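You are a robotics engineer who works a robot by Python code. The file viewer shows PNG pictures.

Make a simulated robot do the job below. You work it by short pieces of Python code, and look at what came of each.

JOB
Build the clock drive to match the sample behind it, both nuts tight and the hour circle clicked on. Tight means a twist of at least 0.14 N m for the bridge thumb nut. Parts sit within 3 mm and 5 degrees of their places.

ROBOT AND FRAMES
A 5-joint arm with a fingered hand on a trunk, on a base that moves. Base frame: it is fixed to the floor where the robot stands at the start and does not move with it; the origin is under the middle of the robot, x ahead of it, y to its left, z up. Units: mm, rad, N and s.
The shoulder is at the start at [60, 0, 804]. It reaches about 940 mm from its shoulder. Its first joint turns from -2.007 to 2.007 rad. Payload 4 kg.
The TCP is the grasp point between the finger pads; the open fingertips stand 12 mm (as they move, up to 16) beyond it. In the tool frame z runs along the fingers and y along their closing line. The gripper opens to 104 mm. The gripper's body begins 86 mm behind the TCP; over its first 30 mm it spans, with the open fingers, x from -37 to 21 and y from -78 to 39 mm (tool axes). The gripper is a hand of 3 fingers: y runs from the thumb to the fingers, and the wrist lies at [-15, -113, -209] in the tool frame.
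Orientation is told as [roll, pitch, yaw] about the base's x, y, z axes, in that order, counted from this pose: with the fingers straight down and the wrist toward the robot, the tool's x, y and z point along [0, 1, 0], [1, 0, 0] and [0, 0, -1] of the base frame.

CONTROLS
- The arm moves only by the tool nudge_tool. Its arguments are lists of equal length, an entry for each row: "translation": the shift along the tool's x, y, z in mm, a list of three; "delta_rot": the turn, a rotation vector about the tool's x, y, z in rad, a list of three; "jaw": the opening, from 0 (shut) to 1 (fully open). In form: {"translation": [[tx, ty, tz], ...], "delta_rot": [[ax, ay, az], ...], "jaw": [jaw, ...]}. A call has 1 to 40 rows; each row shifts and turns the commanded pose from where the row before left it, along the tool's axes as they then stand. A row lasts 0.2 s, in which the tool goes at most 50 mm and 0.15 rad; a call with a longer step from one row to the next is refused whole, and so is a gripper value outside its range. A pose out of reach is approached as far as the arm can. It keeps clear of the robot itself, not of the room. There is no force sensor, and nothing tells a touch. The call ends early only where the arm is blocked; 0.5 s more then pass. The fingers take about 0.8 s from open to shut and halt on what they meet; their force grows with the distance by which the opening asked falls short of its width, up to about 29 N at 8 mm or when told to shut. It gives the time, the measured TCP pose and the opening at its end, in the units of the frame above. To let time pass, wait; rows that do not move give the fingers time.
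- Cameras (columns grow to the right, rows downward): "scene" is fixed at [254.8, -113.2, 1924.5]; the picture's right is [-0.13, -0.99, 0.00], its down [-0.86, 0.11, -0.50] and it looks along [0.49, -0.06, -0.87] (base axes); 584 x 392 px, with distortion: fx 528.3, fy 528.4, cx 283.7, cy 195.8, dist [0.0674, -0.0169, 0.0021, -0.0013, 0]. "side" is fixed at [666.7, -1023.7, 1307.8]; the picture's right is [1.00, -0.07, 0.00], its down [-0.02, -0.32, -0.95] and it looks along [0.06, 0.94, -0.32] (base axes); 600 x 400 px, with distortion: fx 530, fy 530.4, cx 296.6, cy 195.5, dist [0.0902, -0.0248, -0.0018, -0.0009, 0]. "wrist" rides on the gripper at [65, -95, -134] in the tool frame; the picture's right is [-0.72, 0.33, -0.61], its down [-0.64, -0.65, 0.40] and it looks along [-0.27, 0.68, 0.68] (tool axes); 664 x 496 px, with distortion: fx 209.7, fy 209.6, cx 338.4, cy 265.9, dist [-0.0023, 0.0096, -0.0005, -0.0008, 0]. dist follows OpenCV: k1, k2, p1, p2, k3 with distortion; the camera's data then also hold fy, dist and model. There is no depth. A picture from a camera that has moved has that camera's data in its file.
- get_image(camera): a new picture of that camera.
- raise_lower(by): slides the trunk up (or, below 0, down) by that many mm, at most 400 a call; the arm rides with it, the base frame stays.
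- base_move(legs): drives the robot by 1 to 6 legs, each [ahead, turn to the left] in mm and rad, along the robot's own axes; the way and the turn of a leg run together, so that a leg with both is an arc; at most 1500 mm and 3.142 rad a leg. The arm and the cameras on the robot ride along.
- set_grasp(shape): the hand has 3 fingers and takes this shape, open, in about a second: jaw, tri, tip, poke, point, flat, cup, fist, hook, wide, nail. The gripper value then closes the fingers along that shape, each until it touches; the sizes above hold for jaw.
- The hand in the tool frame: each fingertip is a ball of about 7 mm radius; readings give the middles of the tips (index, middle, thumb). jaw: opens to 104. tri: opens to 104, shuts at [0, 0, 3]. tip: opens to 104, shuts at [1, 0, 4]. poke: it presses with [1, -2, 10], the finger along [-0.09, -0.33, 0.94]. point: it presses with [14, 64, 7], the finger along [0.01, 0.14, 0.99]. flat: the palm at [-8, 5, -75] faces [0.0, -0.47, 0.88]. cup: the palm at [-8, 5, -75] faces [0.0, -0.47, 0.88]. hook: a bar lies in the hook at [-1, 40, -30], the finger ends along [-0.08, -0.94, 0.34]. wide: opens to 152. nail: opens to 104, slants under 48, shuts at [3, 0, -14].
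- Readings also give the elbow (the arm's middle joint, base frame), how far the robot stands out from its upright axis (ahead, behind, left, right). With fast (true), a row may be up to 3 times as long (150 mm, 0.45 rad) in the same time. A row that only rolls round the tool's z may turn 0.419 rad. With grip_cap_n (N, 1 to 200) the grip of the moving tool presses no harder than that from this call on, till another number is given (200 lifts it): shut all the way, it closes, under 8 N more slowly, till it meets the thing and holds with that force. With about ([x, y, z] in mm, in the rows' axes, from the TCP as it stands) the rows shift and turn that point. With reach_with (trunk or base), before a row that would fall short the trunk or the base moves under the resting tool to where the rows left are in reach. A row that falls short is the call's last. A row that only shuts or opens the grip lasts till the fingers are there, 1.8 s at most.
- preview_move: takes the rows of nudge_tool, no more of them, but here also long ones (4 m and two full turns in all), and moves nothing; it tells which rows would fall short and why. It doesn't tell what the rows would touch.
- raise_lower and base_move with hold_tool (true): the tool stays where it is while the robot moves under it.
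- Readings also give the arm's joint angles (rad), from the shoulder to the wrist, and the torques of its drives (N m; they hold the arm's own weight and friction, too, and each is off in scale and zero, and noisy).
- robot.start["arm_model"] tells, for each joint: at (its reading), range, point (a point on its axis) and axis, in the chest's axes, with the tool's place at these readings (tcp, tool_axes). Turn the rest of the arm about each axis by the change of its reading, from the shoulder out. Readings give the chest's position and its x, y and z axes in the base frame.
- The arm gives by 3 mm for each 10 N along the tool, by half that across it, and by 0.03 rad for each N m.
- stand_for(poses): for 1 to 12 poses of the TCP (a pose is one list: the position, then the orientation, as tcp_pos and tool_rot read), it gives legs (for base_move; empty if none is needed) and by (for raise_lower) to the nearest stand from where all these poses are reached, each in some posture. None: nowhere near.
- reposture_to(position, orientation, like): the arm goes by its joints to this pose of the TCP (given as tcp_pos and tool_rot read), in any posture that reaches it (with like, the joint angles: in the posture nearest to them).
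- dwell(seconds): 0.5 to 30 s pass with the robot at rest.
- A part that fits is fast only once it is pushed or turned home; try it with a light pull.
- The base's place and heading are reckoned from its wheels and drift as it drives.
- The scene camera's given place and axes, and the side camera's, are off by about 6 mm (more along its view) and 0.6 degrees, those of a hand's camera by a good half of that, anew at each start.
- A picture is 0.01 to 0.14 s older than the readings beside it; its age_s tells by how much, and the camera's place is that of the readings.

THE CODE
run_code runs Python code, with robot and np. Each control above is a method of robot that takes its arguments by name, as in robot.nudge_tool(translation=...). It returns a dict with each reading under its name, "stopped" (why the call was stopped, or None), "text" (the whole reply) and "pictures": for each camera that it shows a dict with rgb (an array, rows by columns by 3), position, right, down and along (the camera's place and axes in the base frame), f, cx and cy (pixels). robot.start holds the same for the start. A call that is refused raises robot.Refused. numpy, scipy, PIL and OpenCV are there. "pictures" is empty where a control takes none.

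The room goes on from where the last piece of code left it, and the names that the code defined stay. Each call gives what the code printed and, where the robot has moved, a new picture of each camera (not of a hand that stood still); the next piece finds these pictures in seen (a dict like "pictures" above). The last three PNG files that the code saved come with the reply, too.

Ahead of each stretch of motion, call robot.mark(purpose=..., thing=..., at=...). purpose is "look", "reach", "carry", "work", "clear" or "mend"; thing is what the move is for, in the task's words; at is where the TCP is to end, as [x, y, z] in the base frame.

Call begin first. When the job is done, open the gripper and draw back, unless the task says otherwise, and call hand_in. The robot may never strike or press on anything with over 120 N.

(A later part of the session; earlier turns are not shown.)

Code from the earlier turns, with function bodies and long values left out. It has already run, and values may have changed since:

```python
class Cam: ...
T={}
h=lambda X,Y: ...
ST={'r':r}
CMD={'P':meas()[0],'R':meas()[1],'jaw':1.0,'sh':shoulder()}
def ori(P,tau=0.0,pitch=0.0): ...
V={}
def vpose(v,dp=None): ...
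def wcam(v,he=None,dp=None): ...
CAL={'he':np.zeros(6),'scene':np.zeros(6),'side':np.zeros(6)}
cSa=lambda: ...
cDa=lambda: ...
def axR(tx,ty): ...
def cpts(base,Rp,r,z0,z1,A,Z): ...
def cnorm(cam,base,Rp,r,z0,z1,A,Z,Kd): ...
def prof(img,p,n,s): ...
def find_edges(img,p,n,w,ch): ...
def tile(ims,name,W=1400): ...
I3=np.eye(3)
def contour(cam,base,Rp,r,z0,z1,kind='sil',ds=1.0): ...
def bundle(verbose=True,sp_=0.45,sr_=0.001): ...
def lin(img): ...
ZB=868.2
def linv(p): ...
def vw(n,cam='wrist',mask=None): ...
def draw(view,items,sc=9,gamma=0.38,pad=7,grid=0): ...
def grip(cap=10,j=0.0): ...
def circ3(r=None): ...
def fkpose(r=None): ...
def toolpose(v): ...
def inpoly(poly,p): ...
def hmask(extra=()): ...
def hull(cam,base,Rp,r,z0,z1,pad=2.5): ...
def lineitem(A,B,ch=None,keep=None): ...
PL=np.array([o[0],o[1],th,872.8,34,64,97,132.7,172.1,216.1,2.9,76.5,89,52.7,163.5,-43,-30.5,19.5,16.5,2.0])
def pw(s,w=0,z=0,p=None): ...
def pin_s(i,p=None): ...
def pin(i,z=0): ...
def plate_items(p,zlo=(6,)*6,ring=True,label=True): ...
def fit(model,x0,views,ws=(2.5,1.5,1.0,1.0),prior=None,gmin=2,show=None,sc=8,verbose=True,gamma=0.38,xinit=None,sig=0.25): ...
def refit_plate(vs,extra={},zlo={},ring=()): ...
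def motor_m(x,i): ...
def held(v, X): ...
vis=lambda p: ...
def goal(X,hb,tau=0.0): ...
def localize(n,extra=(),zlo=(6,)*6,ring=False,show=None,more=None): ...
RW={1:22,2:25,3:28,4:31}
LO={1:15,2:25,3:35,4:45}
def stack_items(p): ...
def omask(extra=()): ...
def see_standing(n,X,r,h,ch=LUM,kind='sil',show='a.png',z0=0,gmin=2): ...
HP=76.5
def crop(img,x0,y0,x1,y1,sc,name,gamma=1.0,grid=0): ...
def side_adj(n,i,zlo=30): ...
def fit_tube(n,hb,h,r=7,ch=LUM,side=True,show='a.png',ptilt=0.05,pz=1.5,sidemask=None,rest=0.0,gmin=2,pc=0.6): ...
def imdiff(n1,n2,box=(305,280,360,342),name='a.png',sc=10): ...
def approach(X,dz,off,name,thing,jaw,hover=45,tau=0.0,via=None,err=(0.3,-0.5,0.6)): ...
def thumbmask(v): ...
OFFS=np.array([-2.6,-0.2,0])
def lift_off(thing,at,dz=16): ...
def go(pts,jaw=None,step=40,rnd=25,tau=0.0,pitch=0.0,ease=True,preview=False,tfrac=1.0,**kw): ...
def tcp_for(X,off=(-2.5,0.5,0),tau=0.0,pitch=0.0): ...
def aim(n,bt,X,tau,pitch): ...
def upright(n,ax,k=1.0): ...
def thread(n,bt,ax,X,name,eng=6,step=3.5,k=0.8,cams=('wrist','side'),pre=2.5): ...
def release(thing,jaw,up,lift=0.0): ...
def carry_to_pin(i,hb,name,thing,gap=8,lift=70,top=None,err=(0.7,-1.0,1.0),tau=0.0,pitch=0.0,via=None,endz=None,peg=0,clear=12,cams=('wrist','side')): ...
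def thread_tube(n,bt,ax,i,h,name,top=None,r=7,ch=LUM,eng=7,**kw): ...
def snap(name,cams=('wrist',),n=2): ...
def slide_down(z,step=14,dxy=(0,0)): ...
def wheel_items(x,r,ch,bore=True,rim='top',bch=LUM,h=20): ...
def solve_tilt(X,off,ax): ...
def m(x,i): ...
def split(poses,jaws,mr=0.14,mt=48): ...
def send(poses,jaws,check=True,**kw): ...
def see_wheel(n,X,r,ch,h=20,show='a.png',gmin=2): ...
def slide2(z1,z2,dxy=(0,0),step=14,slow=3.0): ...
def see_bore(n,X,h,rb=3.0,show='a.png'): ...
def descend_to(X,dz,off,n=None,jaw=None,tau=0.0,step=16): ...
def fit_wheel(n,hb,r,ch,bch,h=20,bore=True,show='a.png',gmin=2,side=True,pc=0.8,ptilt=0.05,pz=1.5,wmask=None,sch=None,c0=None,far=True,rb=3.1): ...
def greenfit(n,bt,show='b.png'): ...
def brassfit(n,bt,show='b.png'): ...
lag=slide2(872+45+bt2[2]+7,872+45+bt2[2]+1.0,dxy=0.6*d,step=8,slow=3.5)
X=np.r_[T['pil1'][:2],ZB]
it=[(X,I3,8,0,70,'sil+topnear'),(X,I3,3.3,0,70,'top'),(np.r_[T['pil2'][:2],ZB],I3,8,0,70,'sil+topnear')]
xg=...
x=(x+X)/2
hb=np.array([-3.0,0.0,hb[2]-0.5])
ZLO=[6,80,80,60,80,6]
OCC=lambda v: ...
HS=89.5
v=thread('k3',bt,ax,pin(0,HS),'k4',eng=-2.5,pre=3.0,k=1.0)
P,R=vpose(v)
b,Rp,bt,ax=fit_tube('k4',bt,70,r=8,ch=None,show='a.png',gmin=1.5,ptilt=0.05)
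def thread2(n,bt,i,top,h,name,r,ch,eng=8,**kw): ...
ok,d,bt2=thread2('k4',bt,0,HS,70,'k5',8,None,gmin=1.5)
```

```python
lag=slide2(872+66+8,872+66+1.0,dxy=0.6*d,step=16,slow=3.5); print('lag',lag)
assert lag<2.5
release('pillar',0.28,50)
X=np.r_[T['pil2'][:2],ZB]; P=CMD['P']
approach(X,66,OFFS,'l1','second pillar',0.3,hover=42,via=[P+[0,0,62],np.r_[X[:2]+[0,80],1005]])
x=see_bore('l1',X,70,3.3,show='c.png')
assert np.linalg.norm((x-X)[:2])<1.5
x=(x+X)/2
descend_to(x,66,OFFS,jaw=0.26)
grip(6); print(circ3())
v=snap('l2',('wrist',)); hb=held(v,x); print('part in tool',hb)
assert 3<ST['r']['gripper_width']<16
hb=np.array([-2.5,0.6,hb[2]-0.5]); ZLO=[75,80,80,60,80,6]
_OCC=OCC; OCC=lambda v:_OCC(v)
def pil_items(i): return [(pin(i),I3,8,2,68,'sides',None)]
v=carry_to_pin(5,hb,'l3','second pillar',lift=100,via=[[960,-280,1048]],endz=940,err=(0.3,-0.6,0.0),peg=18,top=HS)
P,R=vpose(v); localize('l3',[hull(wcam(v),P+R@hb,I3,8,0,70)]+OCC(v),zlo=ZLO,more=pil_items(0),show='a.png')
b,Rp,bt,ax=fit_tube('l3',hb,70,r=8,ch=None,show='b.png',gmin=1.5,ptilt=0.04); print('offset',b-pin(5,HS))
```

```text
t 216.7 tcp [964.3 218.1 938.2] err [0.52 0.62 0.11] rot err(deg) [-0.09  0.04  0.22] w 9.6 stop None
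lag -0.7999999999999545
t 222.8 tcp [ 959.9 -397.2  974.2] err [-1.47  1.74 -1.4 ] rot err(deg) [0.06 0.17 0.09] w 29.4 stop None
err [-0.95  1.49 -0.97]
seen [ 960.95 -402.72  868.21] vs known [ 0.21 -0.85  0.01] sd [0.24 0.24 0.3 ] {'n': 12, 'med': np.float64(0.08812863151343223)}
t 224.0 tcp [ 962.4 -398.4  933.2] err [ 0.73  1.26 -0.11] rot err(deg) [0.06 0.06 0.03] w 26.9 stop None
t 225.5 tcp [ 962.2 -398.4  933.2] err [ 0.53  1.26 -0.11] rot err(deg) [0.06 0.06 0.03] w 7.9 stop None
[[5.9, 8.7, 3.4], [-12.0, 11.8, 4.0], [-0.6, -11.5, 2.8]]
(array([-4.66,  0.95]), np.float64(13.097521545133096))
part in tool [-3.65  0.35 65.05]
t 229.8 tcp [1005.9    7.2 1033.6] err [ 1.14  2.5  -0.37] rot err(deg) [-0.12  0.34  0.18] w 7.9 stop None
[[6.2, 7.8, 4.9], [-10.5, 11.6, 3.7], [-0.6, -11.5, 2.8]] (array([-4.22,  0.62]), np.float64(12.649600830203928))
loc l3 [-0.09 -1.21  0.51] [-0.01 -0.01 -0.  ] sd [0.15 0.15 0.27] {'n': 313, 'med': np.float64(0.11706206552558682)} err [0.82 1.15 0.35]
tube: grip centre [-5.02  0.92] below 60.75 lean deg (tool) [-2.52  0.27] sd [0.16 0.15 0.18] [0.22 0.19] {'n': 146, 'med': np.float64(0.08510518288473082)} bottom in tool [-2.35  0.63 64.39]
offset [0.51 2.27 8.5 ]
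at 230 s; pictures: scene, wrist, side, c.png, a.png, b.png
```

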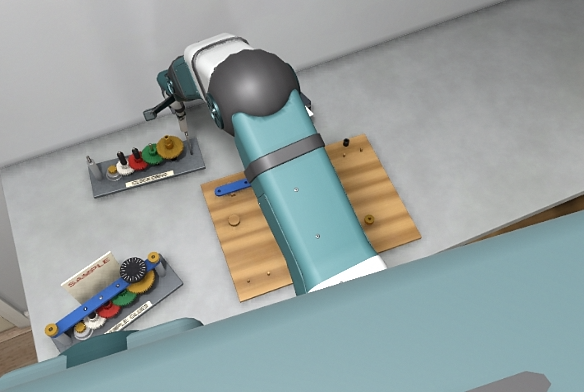

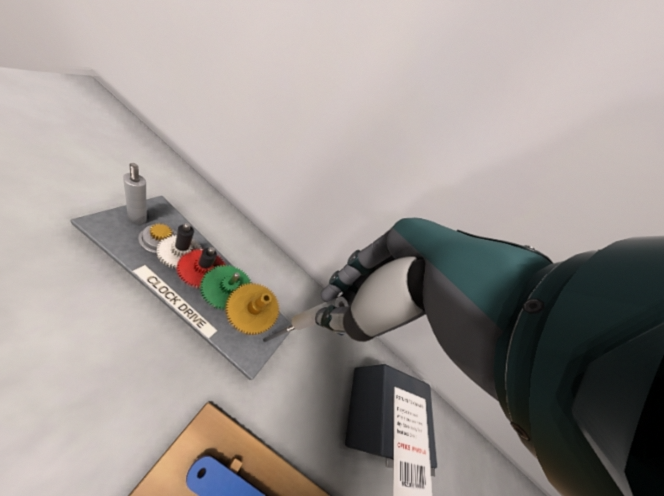

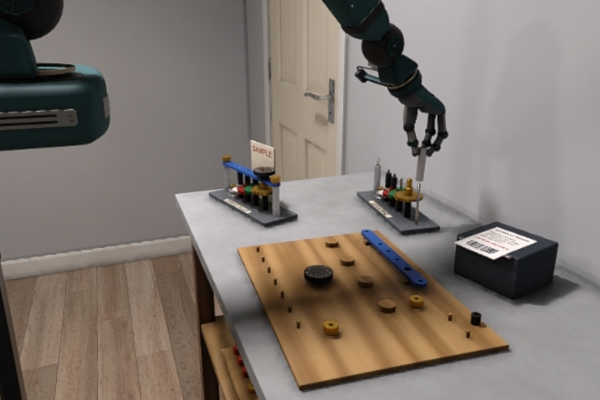

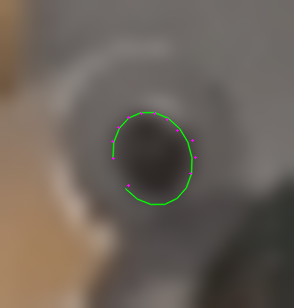

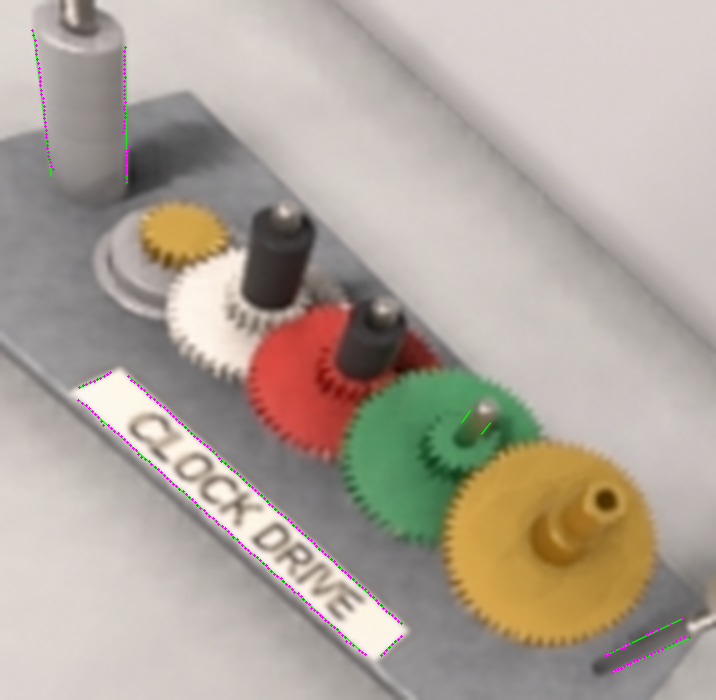

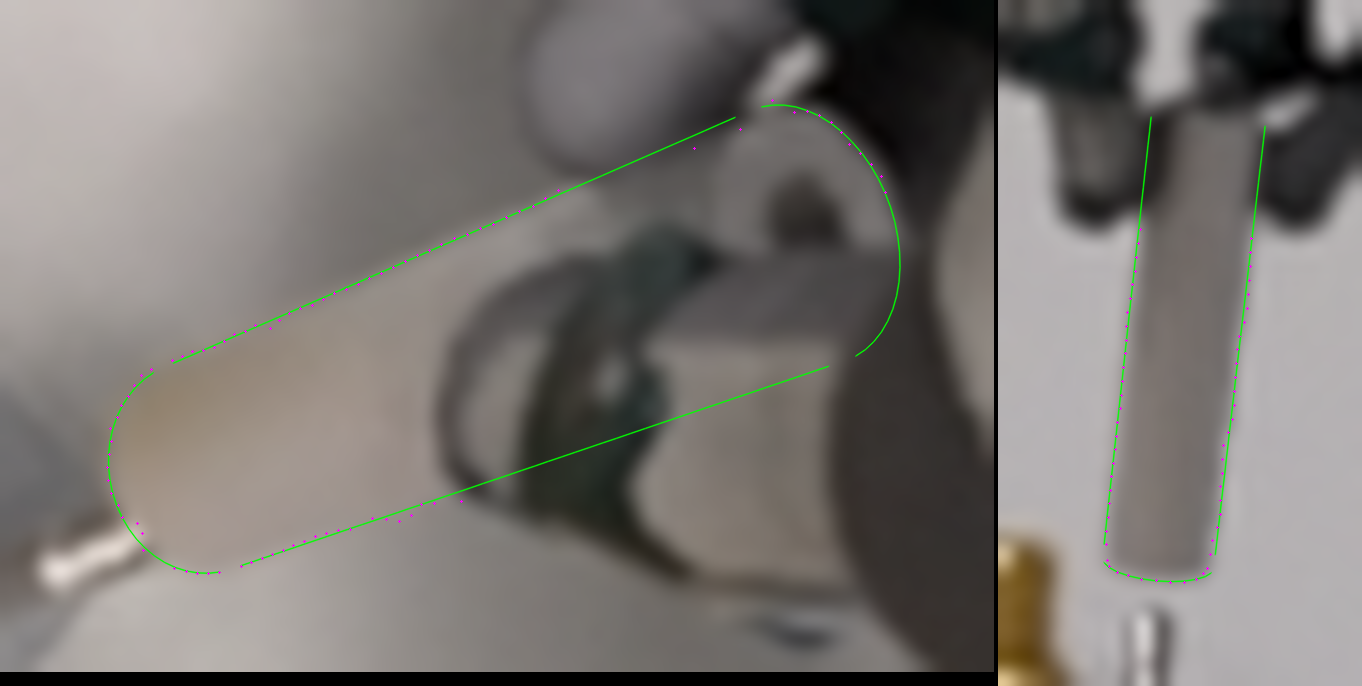

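```python
_loc=localize
MORE=pil_items(0)
def localize(n,extra=(),zlo=(6,)*6,ring=False,show=None,more=None): return _loc(n,extra,zlo,ring,show,MORE if more is None else more)
v=thread('l3',bt,ax,pin(5,HS),'l4',eng=-2.5,pre=3.0,k=1.0)
P,R=vpose(v); localize('l4',[hull(wcam(v),P+R@bt,I3,8,0,70)]+OCC(v),zlo=ZLO)
b,Rp,bt,ax=fit_tube('l4',bt,70,r=8,ch=None,show=None,gmin=1.5,ptilt=0.05); print('offset',b-pin(5,HS),'lean',np.degrees(Rp[:2,2]))
ok,d,bt2=thread2('l4',bt,5,HS,70,'l5',8,None,gmin=1.5)
assert ok
lag=slide2(872+bt2[2]+11,872+bt2[2]+4.5,dxy=0.6*d,step=16,slow=3.5); print('lag',lag)
assert lag<2.5
release('second pillar',0.28,50)
X=xg.copy(); X[2]=ZB; P=CMD['P']
approach(X,14.8,OFFS,'j1','15 mm upper spacer',0.28,hover=45,via=[P+[0,0,58],np.r_[X[:2]+[-25,60],995]])
x=see_standing('j1',X,7,15)
```

```text
t 230.6 tcp [1002.7    5.4 1028.8] err [-0.    0.22  1.02] rot err(deg) [-0.15  0.08 -0.08] w 8.2 stop None
loc l4 [ 0.18 -0.48  0.04] [-0.   -0.02 -0.03] sd [0.15 0.16 0.27] {'n': 303, 'med': np.float64(0.10192487716748887)} err [ 0.39 -0.27  1.46]
tube: grip centre [-4.86  0.77] below 60.57 lean deg (tool) [-2.43  0.13] sd [0.16 0.16 0.2 ] [0.23 0.19] {'n': 143, 'med': np.float64(0.10006925532152205)} bottom in tool [-2.29  0.63 64.22]
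offset [-0.27 -1.62  3.8 ] lean [-0.34  0.28]
t 231.9 tcp [1003.1    7.7 1016.7] err [0.13 0.9  0.72] rot err(deg) [-0.15  0.03  0.04] w 8.1 stop None
loc l5 [-0.03 -0.9   0.25] [-0.    0.01 -0.04] sd [0.14 0.15 0.27] {'n': 310, 'med': np.float64(0.09993239334377632)} err [ 0.06 -0.1   1.24]
tube: grip centre [-4.99  0.76] below 60.56 lean deg (tool) [-2.52  0.05] sd [0.17 0.17 0.2 ] [0.23 0.19] {'n': 139, 'med': np.float64(0.12905058276930167)} bottom in tool [-2.33  0.71 64.2 ]
offset [-0.3   0.13 -8.2 ] lean world [-0.33  0.19] grip off [ 0.65 -0.33] slip 0.02184645422818221
t 234.1 tcp [1003.9    8.1  940. ] err [0.54 1.5  0.54] rot err(deg) [-0.15  0.03  0.01] w 8.2 stop None
lag -0.6972640620138009
t 239.0 tcp [ 986.  -367.   927.4] err [-0.26 -0.33  0.  ] rot err(deg) [-0.11  0.11  0.15] w 28.6 stop None
err [ 0.03 -0.21 -0.22]
seen [ 985.12 -370.32  868.23] vs known [-0.66 -0.66  0.03] sd [0.18 0.18 0.34] {'n': 40, 'med': np.float64(0.049751532162623305)}
at 239 s; pictures: scene, wrist, side, b.png, a.png
```

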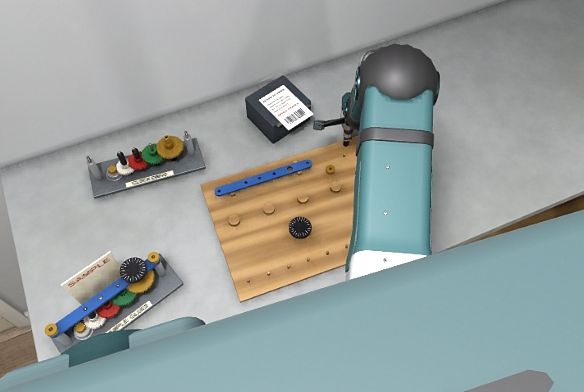

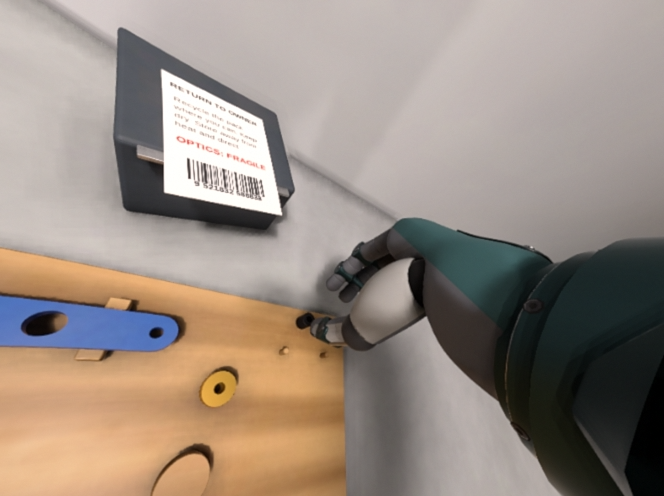

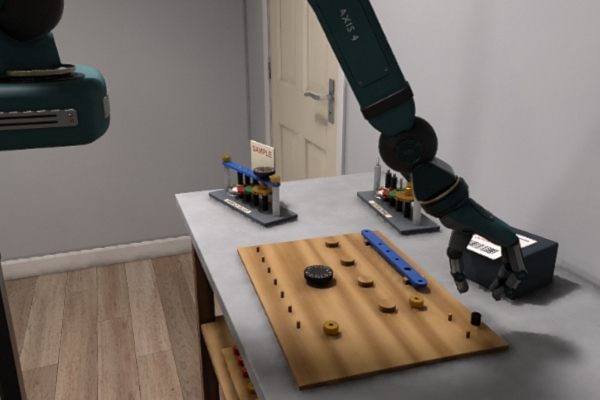

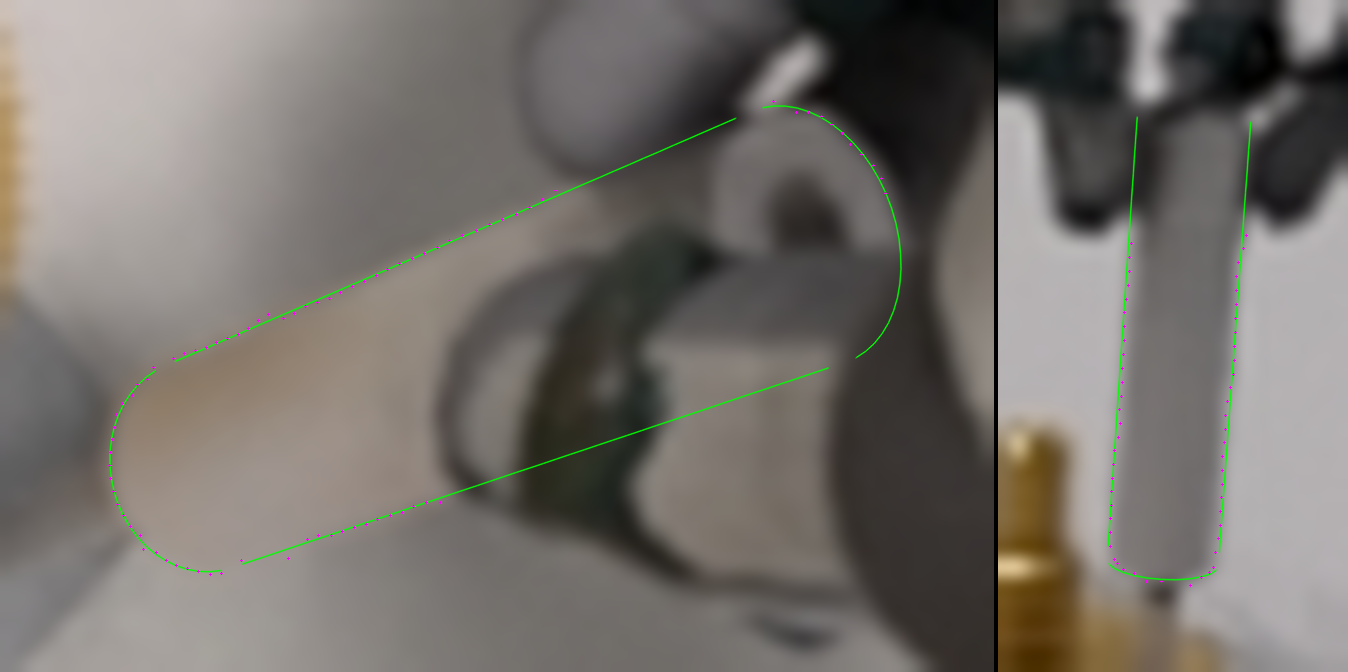

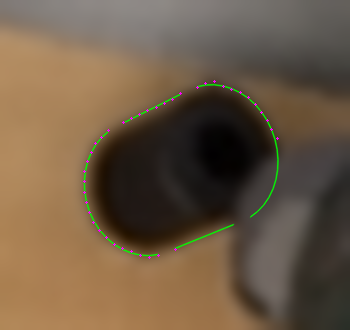

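```python
MORE=pil_items(0)+pil_items(5); ZLO=[75,80,80,60,80,75]
x=(2*x+X)/3
descend_to(x,15.0,OFFS,jaw=0.24)
grip(5); print(circ3())
v=snap('j2',('wrist',)); hb=held(v,x); print('part in tool',hb)
assert 1<ST['r']['gripper_width']<13
hb=np.array([-2.8,0.4,hb[2]-0.7])
v=carry_to_pin(3,hb,'j3','15 mm upper spacer',lift=105,via=[[962,-280,998]],endz=942,err=(0.4,-0.3,0.0),clear=18)
P,R=vpose(v); localize('j3',[hull(wcam(v),P+R@hb,I3,7,0,15)]+OCC(v),zlo=ZLO)
b,Rp,bt,ax=fit_tube('j3',hb,15,show='b.png'); print('offset',b-pin(3,HP))
```

```text
t 240.3 tcp [ 987.9 -367.   883.2] err [1.88 0.41 0.88] rot err(deg) [-0.11 -0.    0.08] w 26.1 stop None
t 241.6 tcp [ 988.  -367.   883.3] err [1.98 0.41 0.98] rot err(deg) [-0.23 -0.    0.08] w 8.5 stop None
[[6.2, 8.6, 3.1], [-10.7, 8.1, 4.3], [-0.5, -14.1, 3.5]]
(array([-1.96, -1.33]), np.float64(12.854362020642238))
part in tool [-3.31 -1.14 14.35]
t 245.9 tcp [989.5  88.  971.6] err [-0.2   1.74  1.53] rot err(deg) [-0.4  -0.    0.11] w 6.9 stop None
[[5.9, 10.0, 4.4], [-10.7, 8.1, 4.3], [1.0, -13.4, 2.5]] (array([-1.28, -0.71]), np.float64(12.894814450054097))
loc j3 [ 0.68 -0.84 -0.51] [-0.03 -0.    0.01] sd [0.08 0.09 0.18] {'n': 329, 'med': np.float64(0.09088061907351203)} err [0.07 0.5  0.04]
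tube: grip centre [-1.91 -0.06] below 9.64 lean deg (tool) [ 0.31 -0.4 ] sd [0.29 0.37 0.45] [2.33 2.4 ] {'n': 19, 'med': np.float64(0.12778379831440617)} bottom in tool [-1.96  0.01 13.34]
offset [-0.97  1.41  8.35]
at 246 s; pictures: scene, wrist, side, b.png
```

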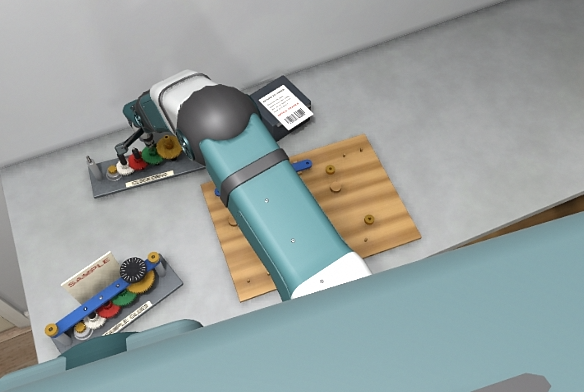

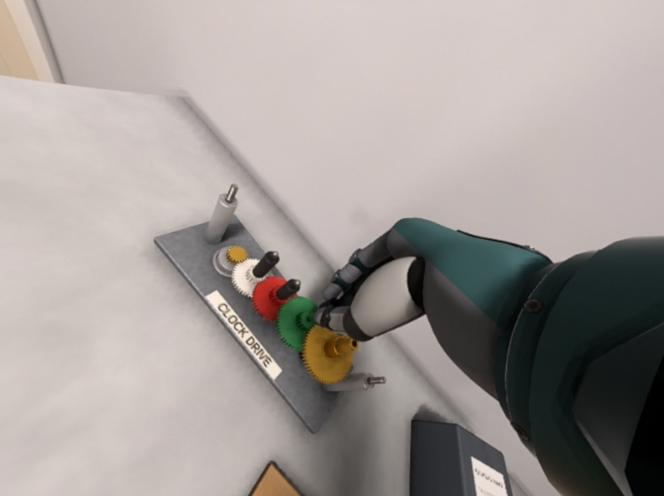

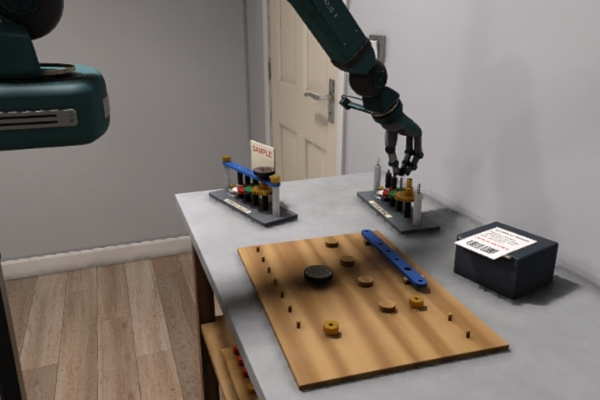

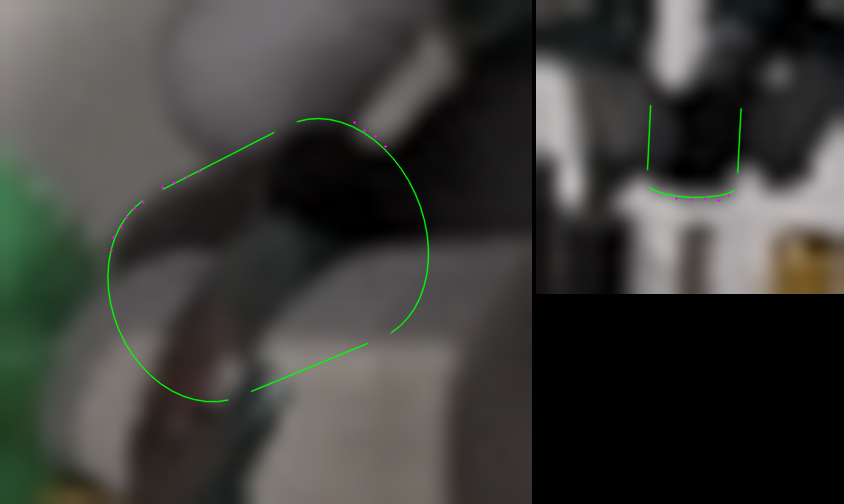

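```python
ax=np.array([0.0,0.0,-1])
v=thread('j3',bt,ax,pin(3,HP),'j4',eng=6)
P,R=vpose(v); localize('j4',[hull(wcam(v),P+R@bt,I3,7,0,15)]+OCC(v),zlo=ZLO)
b2,Rp,bt2,ax2=fit_tube('j4',bt,15,side=False,show=None,pc=0.3); off=b2-pin(3,HP); print('offset',off)
imdiff('j3','j4')
if off[2]<-3 and bt[2]-bt2[2]<2.2:
    lag=slide2(872+55+13.3+7,872+55+13.3+2.5,step=6,slow=3); print('lag',lag)
    assert lag<2.5
    release('15 mm upper spacer',0.26,50)
    go([CMD['P']+[0,0,52]],step=22,jaw=0.28)
    v=snap('j5',('wrist','side','scene'))
    ZLO=[75,80,80,80,80,75]; localize('j5',OCC(v),zlo=ZLO)
    it=[(pin(i),I3,7,LO[i]+20,70,'botnear+top') for i in (1,2,3)]+[(pin(i),I3,8,0,70,'botnear+top') for i in (0,5)]+[(pin(4),I3,9,53,70,'top'),(pin(4),I3,6,70,88,'top')]
    tile([draw(vw('j5'),it,sc=5,pad=10),draw(vw('j5','side'),it,sc=11,pad=5,gamma=0.3)],'b.png')
```

```text
t 247.3 tcp [990.3  85.5 955.6] err [-0.44  0.63 -0.12] rot err(deg) [-0.23  0.04  0.06] w 7.0 stop None
loc j4 [ 0.46 -0.11  0.35] [-0.    0.   -0.04] sd [0.07 0.08 0.17] {'n': 351, 'med': np.float64(0.12498147967163858)} err [0.07 0.27 0.18]
tube: grip centre [-1.77 -0.8 ] below 8.58 lean deg (tool) [-0.84 -0.36] sd [0.25 0.27 0.53] [2.55 2.72] {'n': 8, 'med': np.float64(0.07057159969815435)} bottom in tool [-1.65 -0.75 12.28]
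offset [-0.85 -0.28 -4.79]
t 248.7 tcp [990.2  85.  944.1] err [-0.54  0.13  1.48] rot err(deg) [-0.29 -0.08  0.06] w 7.0 stop None
lag 1.3000000000000682
t 251.8 tcp [991.4  86.  995.1] err [0.66 1.13 0.48] rot err(deg) [-0.    0.06  0.09] w 28.3 stop None
loc j5 [ 0.24 -0.13 -0.3 ] [-0.01 -0.01  0.01] sd [0.11 0.12 0.22] {'n': 299, 'med': np.float64(0.09310838917656095)} err [0.39 0.13 0.19]
at 252 s; pictures: scene, wrist, side, a.png, b.png
```

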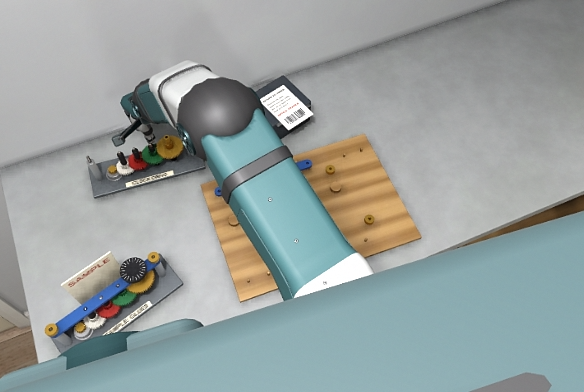

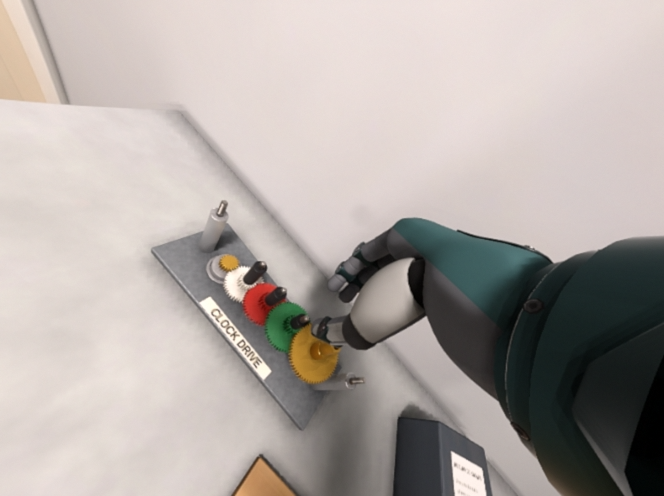

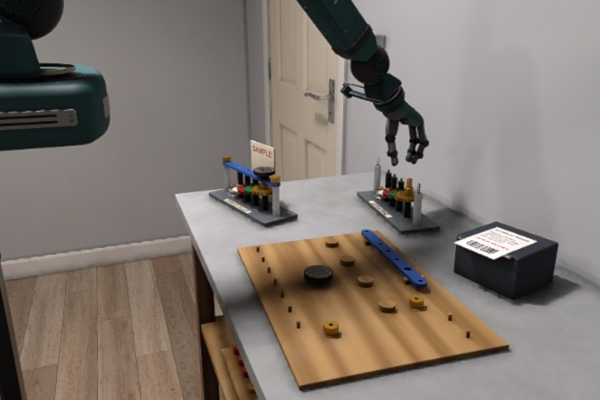

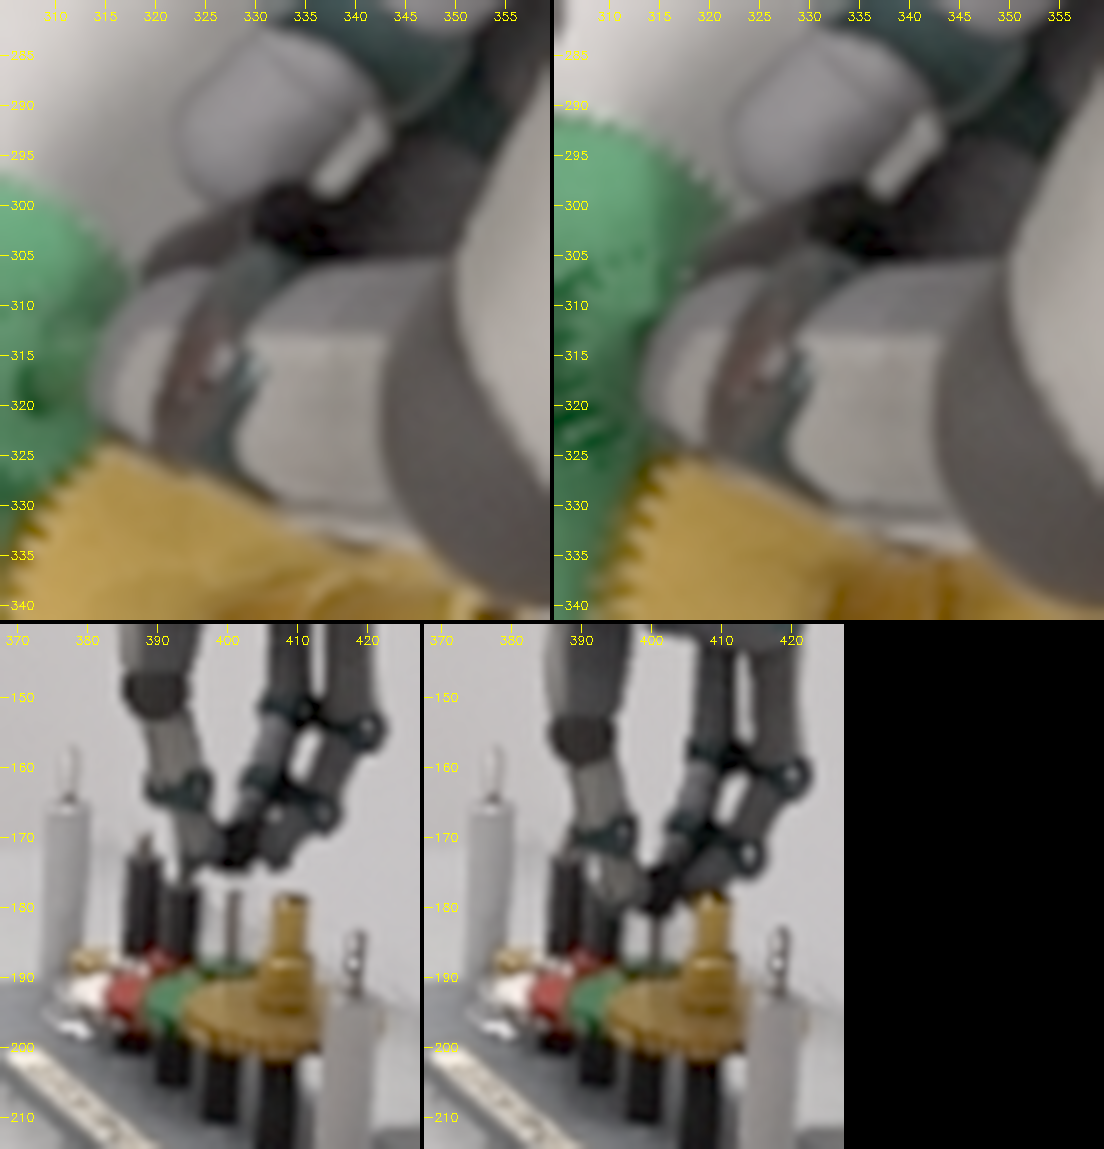

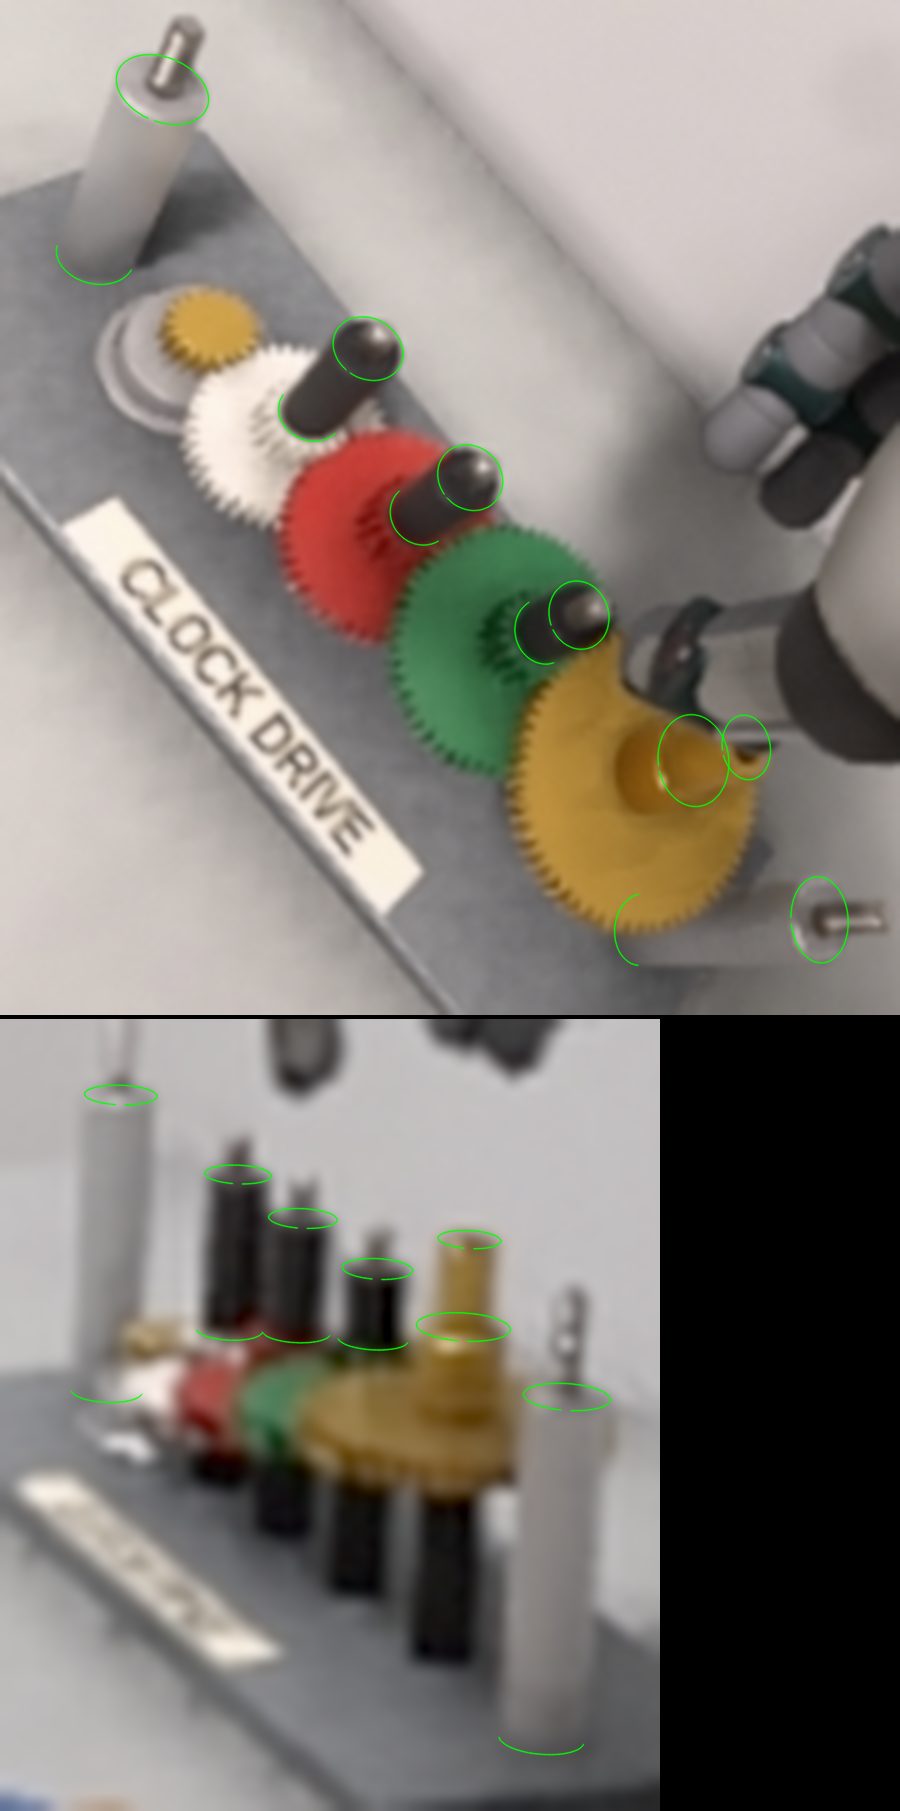

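```python
import inspect
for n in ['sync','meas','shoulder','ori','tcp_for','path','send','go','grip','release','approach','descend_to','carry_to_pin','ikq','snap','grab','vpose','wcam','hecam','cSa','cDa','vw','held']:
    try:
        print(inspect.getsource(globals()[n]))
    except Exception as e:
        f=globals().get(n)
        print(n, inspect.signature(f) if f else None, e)
print(CMD)
print(CAL)
```

```text
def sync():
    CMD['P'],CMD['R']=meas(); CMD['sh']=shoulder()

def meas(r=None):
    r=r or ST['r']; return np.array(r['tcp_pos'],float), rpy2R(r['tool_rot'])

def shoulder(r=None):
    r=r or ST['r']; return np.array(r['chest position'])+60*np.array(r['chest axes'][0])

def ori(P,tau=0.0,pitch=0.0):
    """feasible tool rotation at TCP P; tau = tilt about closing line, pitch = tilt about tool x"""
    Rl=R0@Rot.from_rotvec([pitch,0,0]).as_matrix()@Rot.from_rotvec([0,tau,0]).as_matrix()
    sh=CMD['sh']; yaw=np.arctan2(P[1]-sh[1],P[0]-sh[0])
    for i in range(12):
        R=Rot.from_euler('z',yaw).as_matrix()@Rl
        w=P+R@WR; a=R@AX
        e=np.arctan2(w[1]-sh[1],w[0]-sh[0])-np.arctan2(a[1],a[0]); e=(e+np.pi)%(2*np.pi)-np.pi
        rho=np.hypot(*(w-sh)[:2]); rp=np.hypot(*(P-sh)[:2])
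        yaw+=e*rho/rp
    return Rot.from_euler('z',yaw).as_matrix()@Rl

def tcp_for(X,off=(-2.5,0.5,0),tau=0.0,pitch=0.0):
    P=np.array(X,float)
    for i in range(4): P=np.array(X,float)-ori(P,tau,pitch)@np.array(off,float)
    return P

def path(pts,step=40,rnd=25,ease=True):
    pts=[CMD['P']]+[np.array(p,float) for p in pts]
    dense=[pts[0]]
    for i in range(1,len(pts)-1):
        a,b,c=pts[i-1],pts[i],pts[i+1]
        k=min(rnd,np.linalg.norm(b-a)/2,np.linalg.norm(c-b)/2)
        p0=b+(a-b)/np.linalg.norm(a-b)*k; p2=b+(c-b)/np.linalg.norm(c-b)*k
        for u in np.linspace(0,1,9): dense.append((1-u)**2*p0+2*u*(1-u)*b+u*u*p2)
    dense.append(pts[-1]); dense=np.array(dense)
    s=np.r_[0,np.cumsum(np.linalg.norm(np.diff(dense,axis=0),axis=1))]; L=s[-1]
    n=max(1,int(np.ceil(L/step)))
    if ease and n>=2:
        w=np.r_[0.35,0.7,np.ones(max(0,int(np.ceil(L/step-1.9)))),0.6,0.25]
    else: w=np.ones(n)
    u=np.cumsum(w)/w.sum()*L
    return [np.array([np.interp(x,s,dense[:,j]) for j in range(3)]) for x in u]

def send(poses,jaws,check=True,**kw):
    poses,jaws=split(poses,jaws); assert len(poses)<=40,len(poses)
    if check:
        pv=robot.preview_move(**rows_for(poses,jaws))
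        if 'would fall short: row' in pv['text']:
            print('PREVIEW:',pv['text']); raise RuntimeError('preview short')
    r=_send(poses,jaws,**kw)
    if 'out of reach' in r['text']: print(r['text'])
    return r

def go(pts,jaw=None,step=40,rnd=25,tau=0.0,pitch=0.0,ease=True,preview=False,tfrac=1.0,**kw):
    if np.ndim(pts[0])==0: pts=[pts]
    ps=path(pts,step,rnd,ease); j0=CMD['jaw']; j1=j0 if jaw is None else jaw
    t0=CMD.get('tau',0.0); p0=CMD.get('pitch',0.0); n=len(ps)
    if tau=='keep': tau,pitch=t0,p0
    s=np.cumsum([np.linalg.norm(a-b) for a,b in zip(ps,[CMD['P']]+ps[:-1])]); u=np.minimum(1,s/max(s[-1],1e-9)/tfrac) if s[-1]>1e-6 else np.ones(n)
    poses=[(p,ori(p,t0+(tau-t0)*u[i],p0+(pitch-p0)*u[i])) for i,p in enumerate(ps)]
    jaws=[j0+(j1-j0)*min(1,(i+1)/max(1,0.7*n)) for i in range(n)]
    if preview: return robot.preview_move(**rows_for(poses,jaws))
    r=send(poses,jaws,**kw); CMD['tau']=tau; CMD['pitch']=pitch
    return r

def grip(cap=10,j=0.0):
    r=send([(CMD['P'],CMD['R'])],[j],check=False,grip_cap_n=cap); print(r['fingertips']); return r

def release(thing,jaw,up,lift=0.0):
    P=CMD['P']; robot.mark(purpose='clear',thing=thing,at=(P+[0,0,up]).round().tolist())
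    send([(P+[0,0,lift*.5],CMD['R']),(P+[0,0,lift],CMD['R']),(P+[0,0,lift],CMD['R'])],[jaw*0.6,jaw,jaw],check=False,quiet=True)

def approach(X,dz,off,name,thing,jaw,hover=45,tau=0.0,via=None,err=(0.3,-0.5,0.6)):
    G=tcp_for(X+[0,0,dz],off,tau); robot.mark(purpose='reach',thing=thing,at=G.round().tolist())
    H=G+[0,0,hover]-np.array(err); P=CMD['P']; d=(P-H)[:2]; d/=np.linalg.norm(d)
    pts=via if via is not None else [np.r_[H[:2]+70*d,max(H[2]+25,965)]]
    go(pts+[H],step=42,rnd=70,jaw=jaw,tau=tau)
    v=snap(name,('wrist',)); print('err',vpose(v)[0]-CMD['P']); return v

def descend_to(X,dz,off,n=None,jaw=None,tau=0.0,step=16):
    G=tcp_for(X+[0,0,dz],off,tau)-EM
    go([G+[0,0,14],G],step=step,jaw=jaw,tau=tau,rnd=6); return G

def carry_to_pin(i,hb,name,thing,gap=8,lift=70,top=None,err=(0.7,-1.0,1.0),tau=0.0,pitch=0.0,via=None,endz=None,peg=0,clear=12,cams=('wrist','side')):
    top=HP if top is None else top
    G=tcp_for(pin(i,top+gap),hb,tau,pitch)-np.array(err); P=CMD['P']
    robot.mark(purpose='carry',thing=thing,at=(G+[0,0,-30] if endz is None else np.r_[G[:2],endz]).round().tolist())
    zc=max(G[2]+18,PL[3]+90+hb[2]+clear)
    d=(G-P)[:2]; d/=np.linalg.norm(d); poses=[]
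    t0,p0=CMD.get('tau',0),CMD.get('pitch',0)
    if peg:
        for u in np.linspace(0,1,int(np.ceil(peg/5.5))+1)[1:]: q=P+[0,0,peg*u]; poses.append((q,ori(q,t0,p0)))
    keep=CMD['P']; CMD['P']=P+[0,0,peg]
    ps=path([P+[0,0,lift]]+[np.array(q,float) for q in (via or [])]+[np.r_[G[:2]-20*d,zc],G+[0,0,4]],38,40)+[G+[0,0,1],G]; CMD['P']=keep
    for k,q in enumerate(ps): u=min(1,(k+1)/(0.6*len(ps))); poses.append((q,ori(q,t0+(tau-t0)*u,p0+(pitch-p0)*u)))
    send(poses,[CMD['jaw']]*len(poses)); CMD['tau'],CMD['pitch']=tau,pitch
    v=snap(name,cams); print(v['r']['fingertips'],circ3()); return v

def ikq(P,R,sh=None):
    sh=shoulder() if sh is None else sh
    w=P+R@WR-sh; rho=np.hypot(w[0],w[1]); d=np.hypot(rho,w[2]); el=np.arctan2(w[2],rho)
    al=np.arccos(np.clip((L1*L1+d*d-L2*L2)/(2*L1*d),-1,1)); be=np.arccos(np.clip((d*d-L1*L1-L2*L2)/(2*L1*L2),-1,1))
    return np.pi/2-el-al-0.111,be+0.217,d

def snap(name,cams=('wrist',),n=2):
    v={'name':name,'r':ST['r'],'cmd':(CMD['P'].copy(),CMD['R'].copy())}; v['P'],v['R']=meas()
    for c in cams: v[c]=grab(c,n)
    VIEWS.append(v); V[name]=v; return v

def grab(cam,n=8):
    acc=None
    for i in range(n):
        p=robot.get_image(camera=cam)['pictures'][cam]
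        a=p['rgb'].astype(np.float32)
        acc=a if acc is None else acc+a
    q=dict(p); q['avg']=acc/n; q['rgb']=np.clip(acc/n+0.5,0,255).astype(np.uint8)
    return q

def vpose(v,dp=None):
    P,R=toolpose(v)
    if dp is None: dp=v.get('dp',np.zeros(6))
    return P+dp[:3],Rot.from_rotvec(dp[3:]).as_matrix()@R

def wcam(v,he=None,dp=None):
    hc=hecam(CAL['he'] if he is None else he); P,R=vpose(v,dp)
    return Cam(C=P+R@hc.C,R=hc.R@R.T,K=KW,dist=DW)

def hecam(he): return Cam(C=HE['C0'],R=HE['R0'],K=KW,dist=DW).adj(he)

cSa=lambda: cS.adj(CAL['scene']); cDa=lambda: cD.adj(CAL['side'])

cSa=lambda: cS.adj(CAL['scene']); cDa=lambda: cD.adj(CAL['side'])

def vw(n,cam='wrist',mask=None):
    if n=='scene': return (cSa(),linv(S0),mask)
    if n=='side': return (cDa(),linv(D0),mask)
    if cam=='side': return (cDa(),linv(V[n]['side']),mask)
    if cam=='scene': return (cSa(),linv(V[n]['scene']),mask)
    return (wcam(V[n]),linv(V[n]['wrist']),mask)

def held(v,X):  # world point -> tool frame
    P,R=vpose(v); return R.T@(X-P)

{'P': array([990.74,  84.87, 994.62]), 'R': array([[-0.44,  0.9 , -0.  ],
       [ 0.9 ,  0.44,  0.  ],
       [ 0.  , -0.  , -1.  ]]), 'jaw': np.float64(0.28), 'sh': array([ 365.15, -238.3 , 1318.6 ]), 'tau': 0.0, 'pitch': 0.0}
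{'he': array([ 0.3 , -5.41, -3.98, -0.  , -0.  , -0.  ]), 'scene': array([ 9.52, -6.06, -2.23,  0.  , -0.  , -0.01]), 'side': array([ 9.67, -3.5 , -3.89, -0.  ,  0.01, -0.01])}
at 252 s; pictures: none, as the robot has not moved
```

```python
from PIL import Image
v=snap('k0',('wrist','side','scene'),n=4)
for c in ['wrist','side','scene']:
    Image.fromarray(v[c]['rgb']).resize((v[c]['rgb'].shape[1]*2,v[c]['rgb'].shape[0]*2),Image.BICUBIC).save(f'k0_{c}.png')
print(ST['r']['text'])
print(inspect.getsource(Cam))
print(PL,MORE)
print({k:np.round(x,1) for k,x in T.items()})
```

```text
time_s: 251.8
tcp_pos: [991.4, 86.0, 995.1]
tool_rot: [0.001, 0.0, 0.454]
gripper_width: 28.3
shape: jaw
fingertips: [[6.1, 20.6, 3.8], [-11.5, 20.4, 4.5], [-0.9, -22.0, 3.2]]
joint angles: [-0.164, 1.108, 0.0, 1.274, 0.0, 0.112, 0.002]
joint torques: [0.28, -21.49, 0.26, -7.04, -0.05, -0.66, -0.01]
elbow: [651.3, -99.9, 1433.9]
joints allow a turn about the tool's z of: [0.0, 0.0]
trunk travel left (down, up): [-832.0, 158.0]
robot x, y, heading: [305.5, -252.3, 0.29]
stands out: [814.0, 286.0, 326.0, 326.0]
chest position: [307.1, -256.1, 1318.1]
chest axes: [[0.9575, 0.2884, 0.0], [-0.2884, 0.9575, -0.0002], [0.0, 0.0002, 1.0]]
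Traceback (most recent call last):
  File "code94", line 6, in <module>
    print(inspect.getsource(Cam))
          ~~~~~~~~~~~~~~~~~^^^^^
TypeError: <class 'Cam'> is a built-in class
at 252 s; pictures: k0_wrist.png, k0_side.png, k0_scene.png
```

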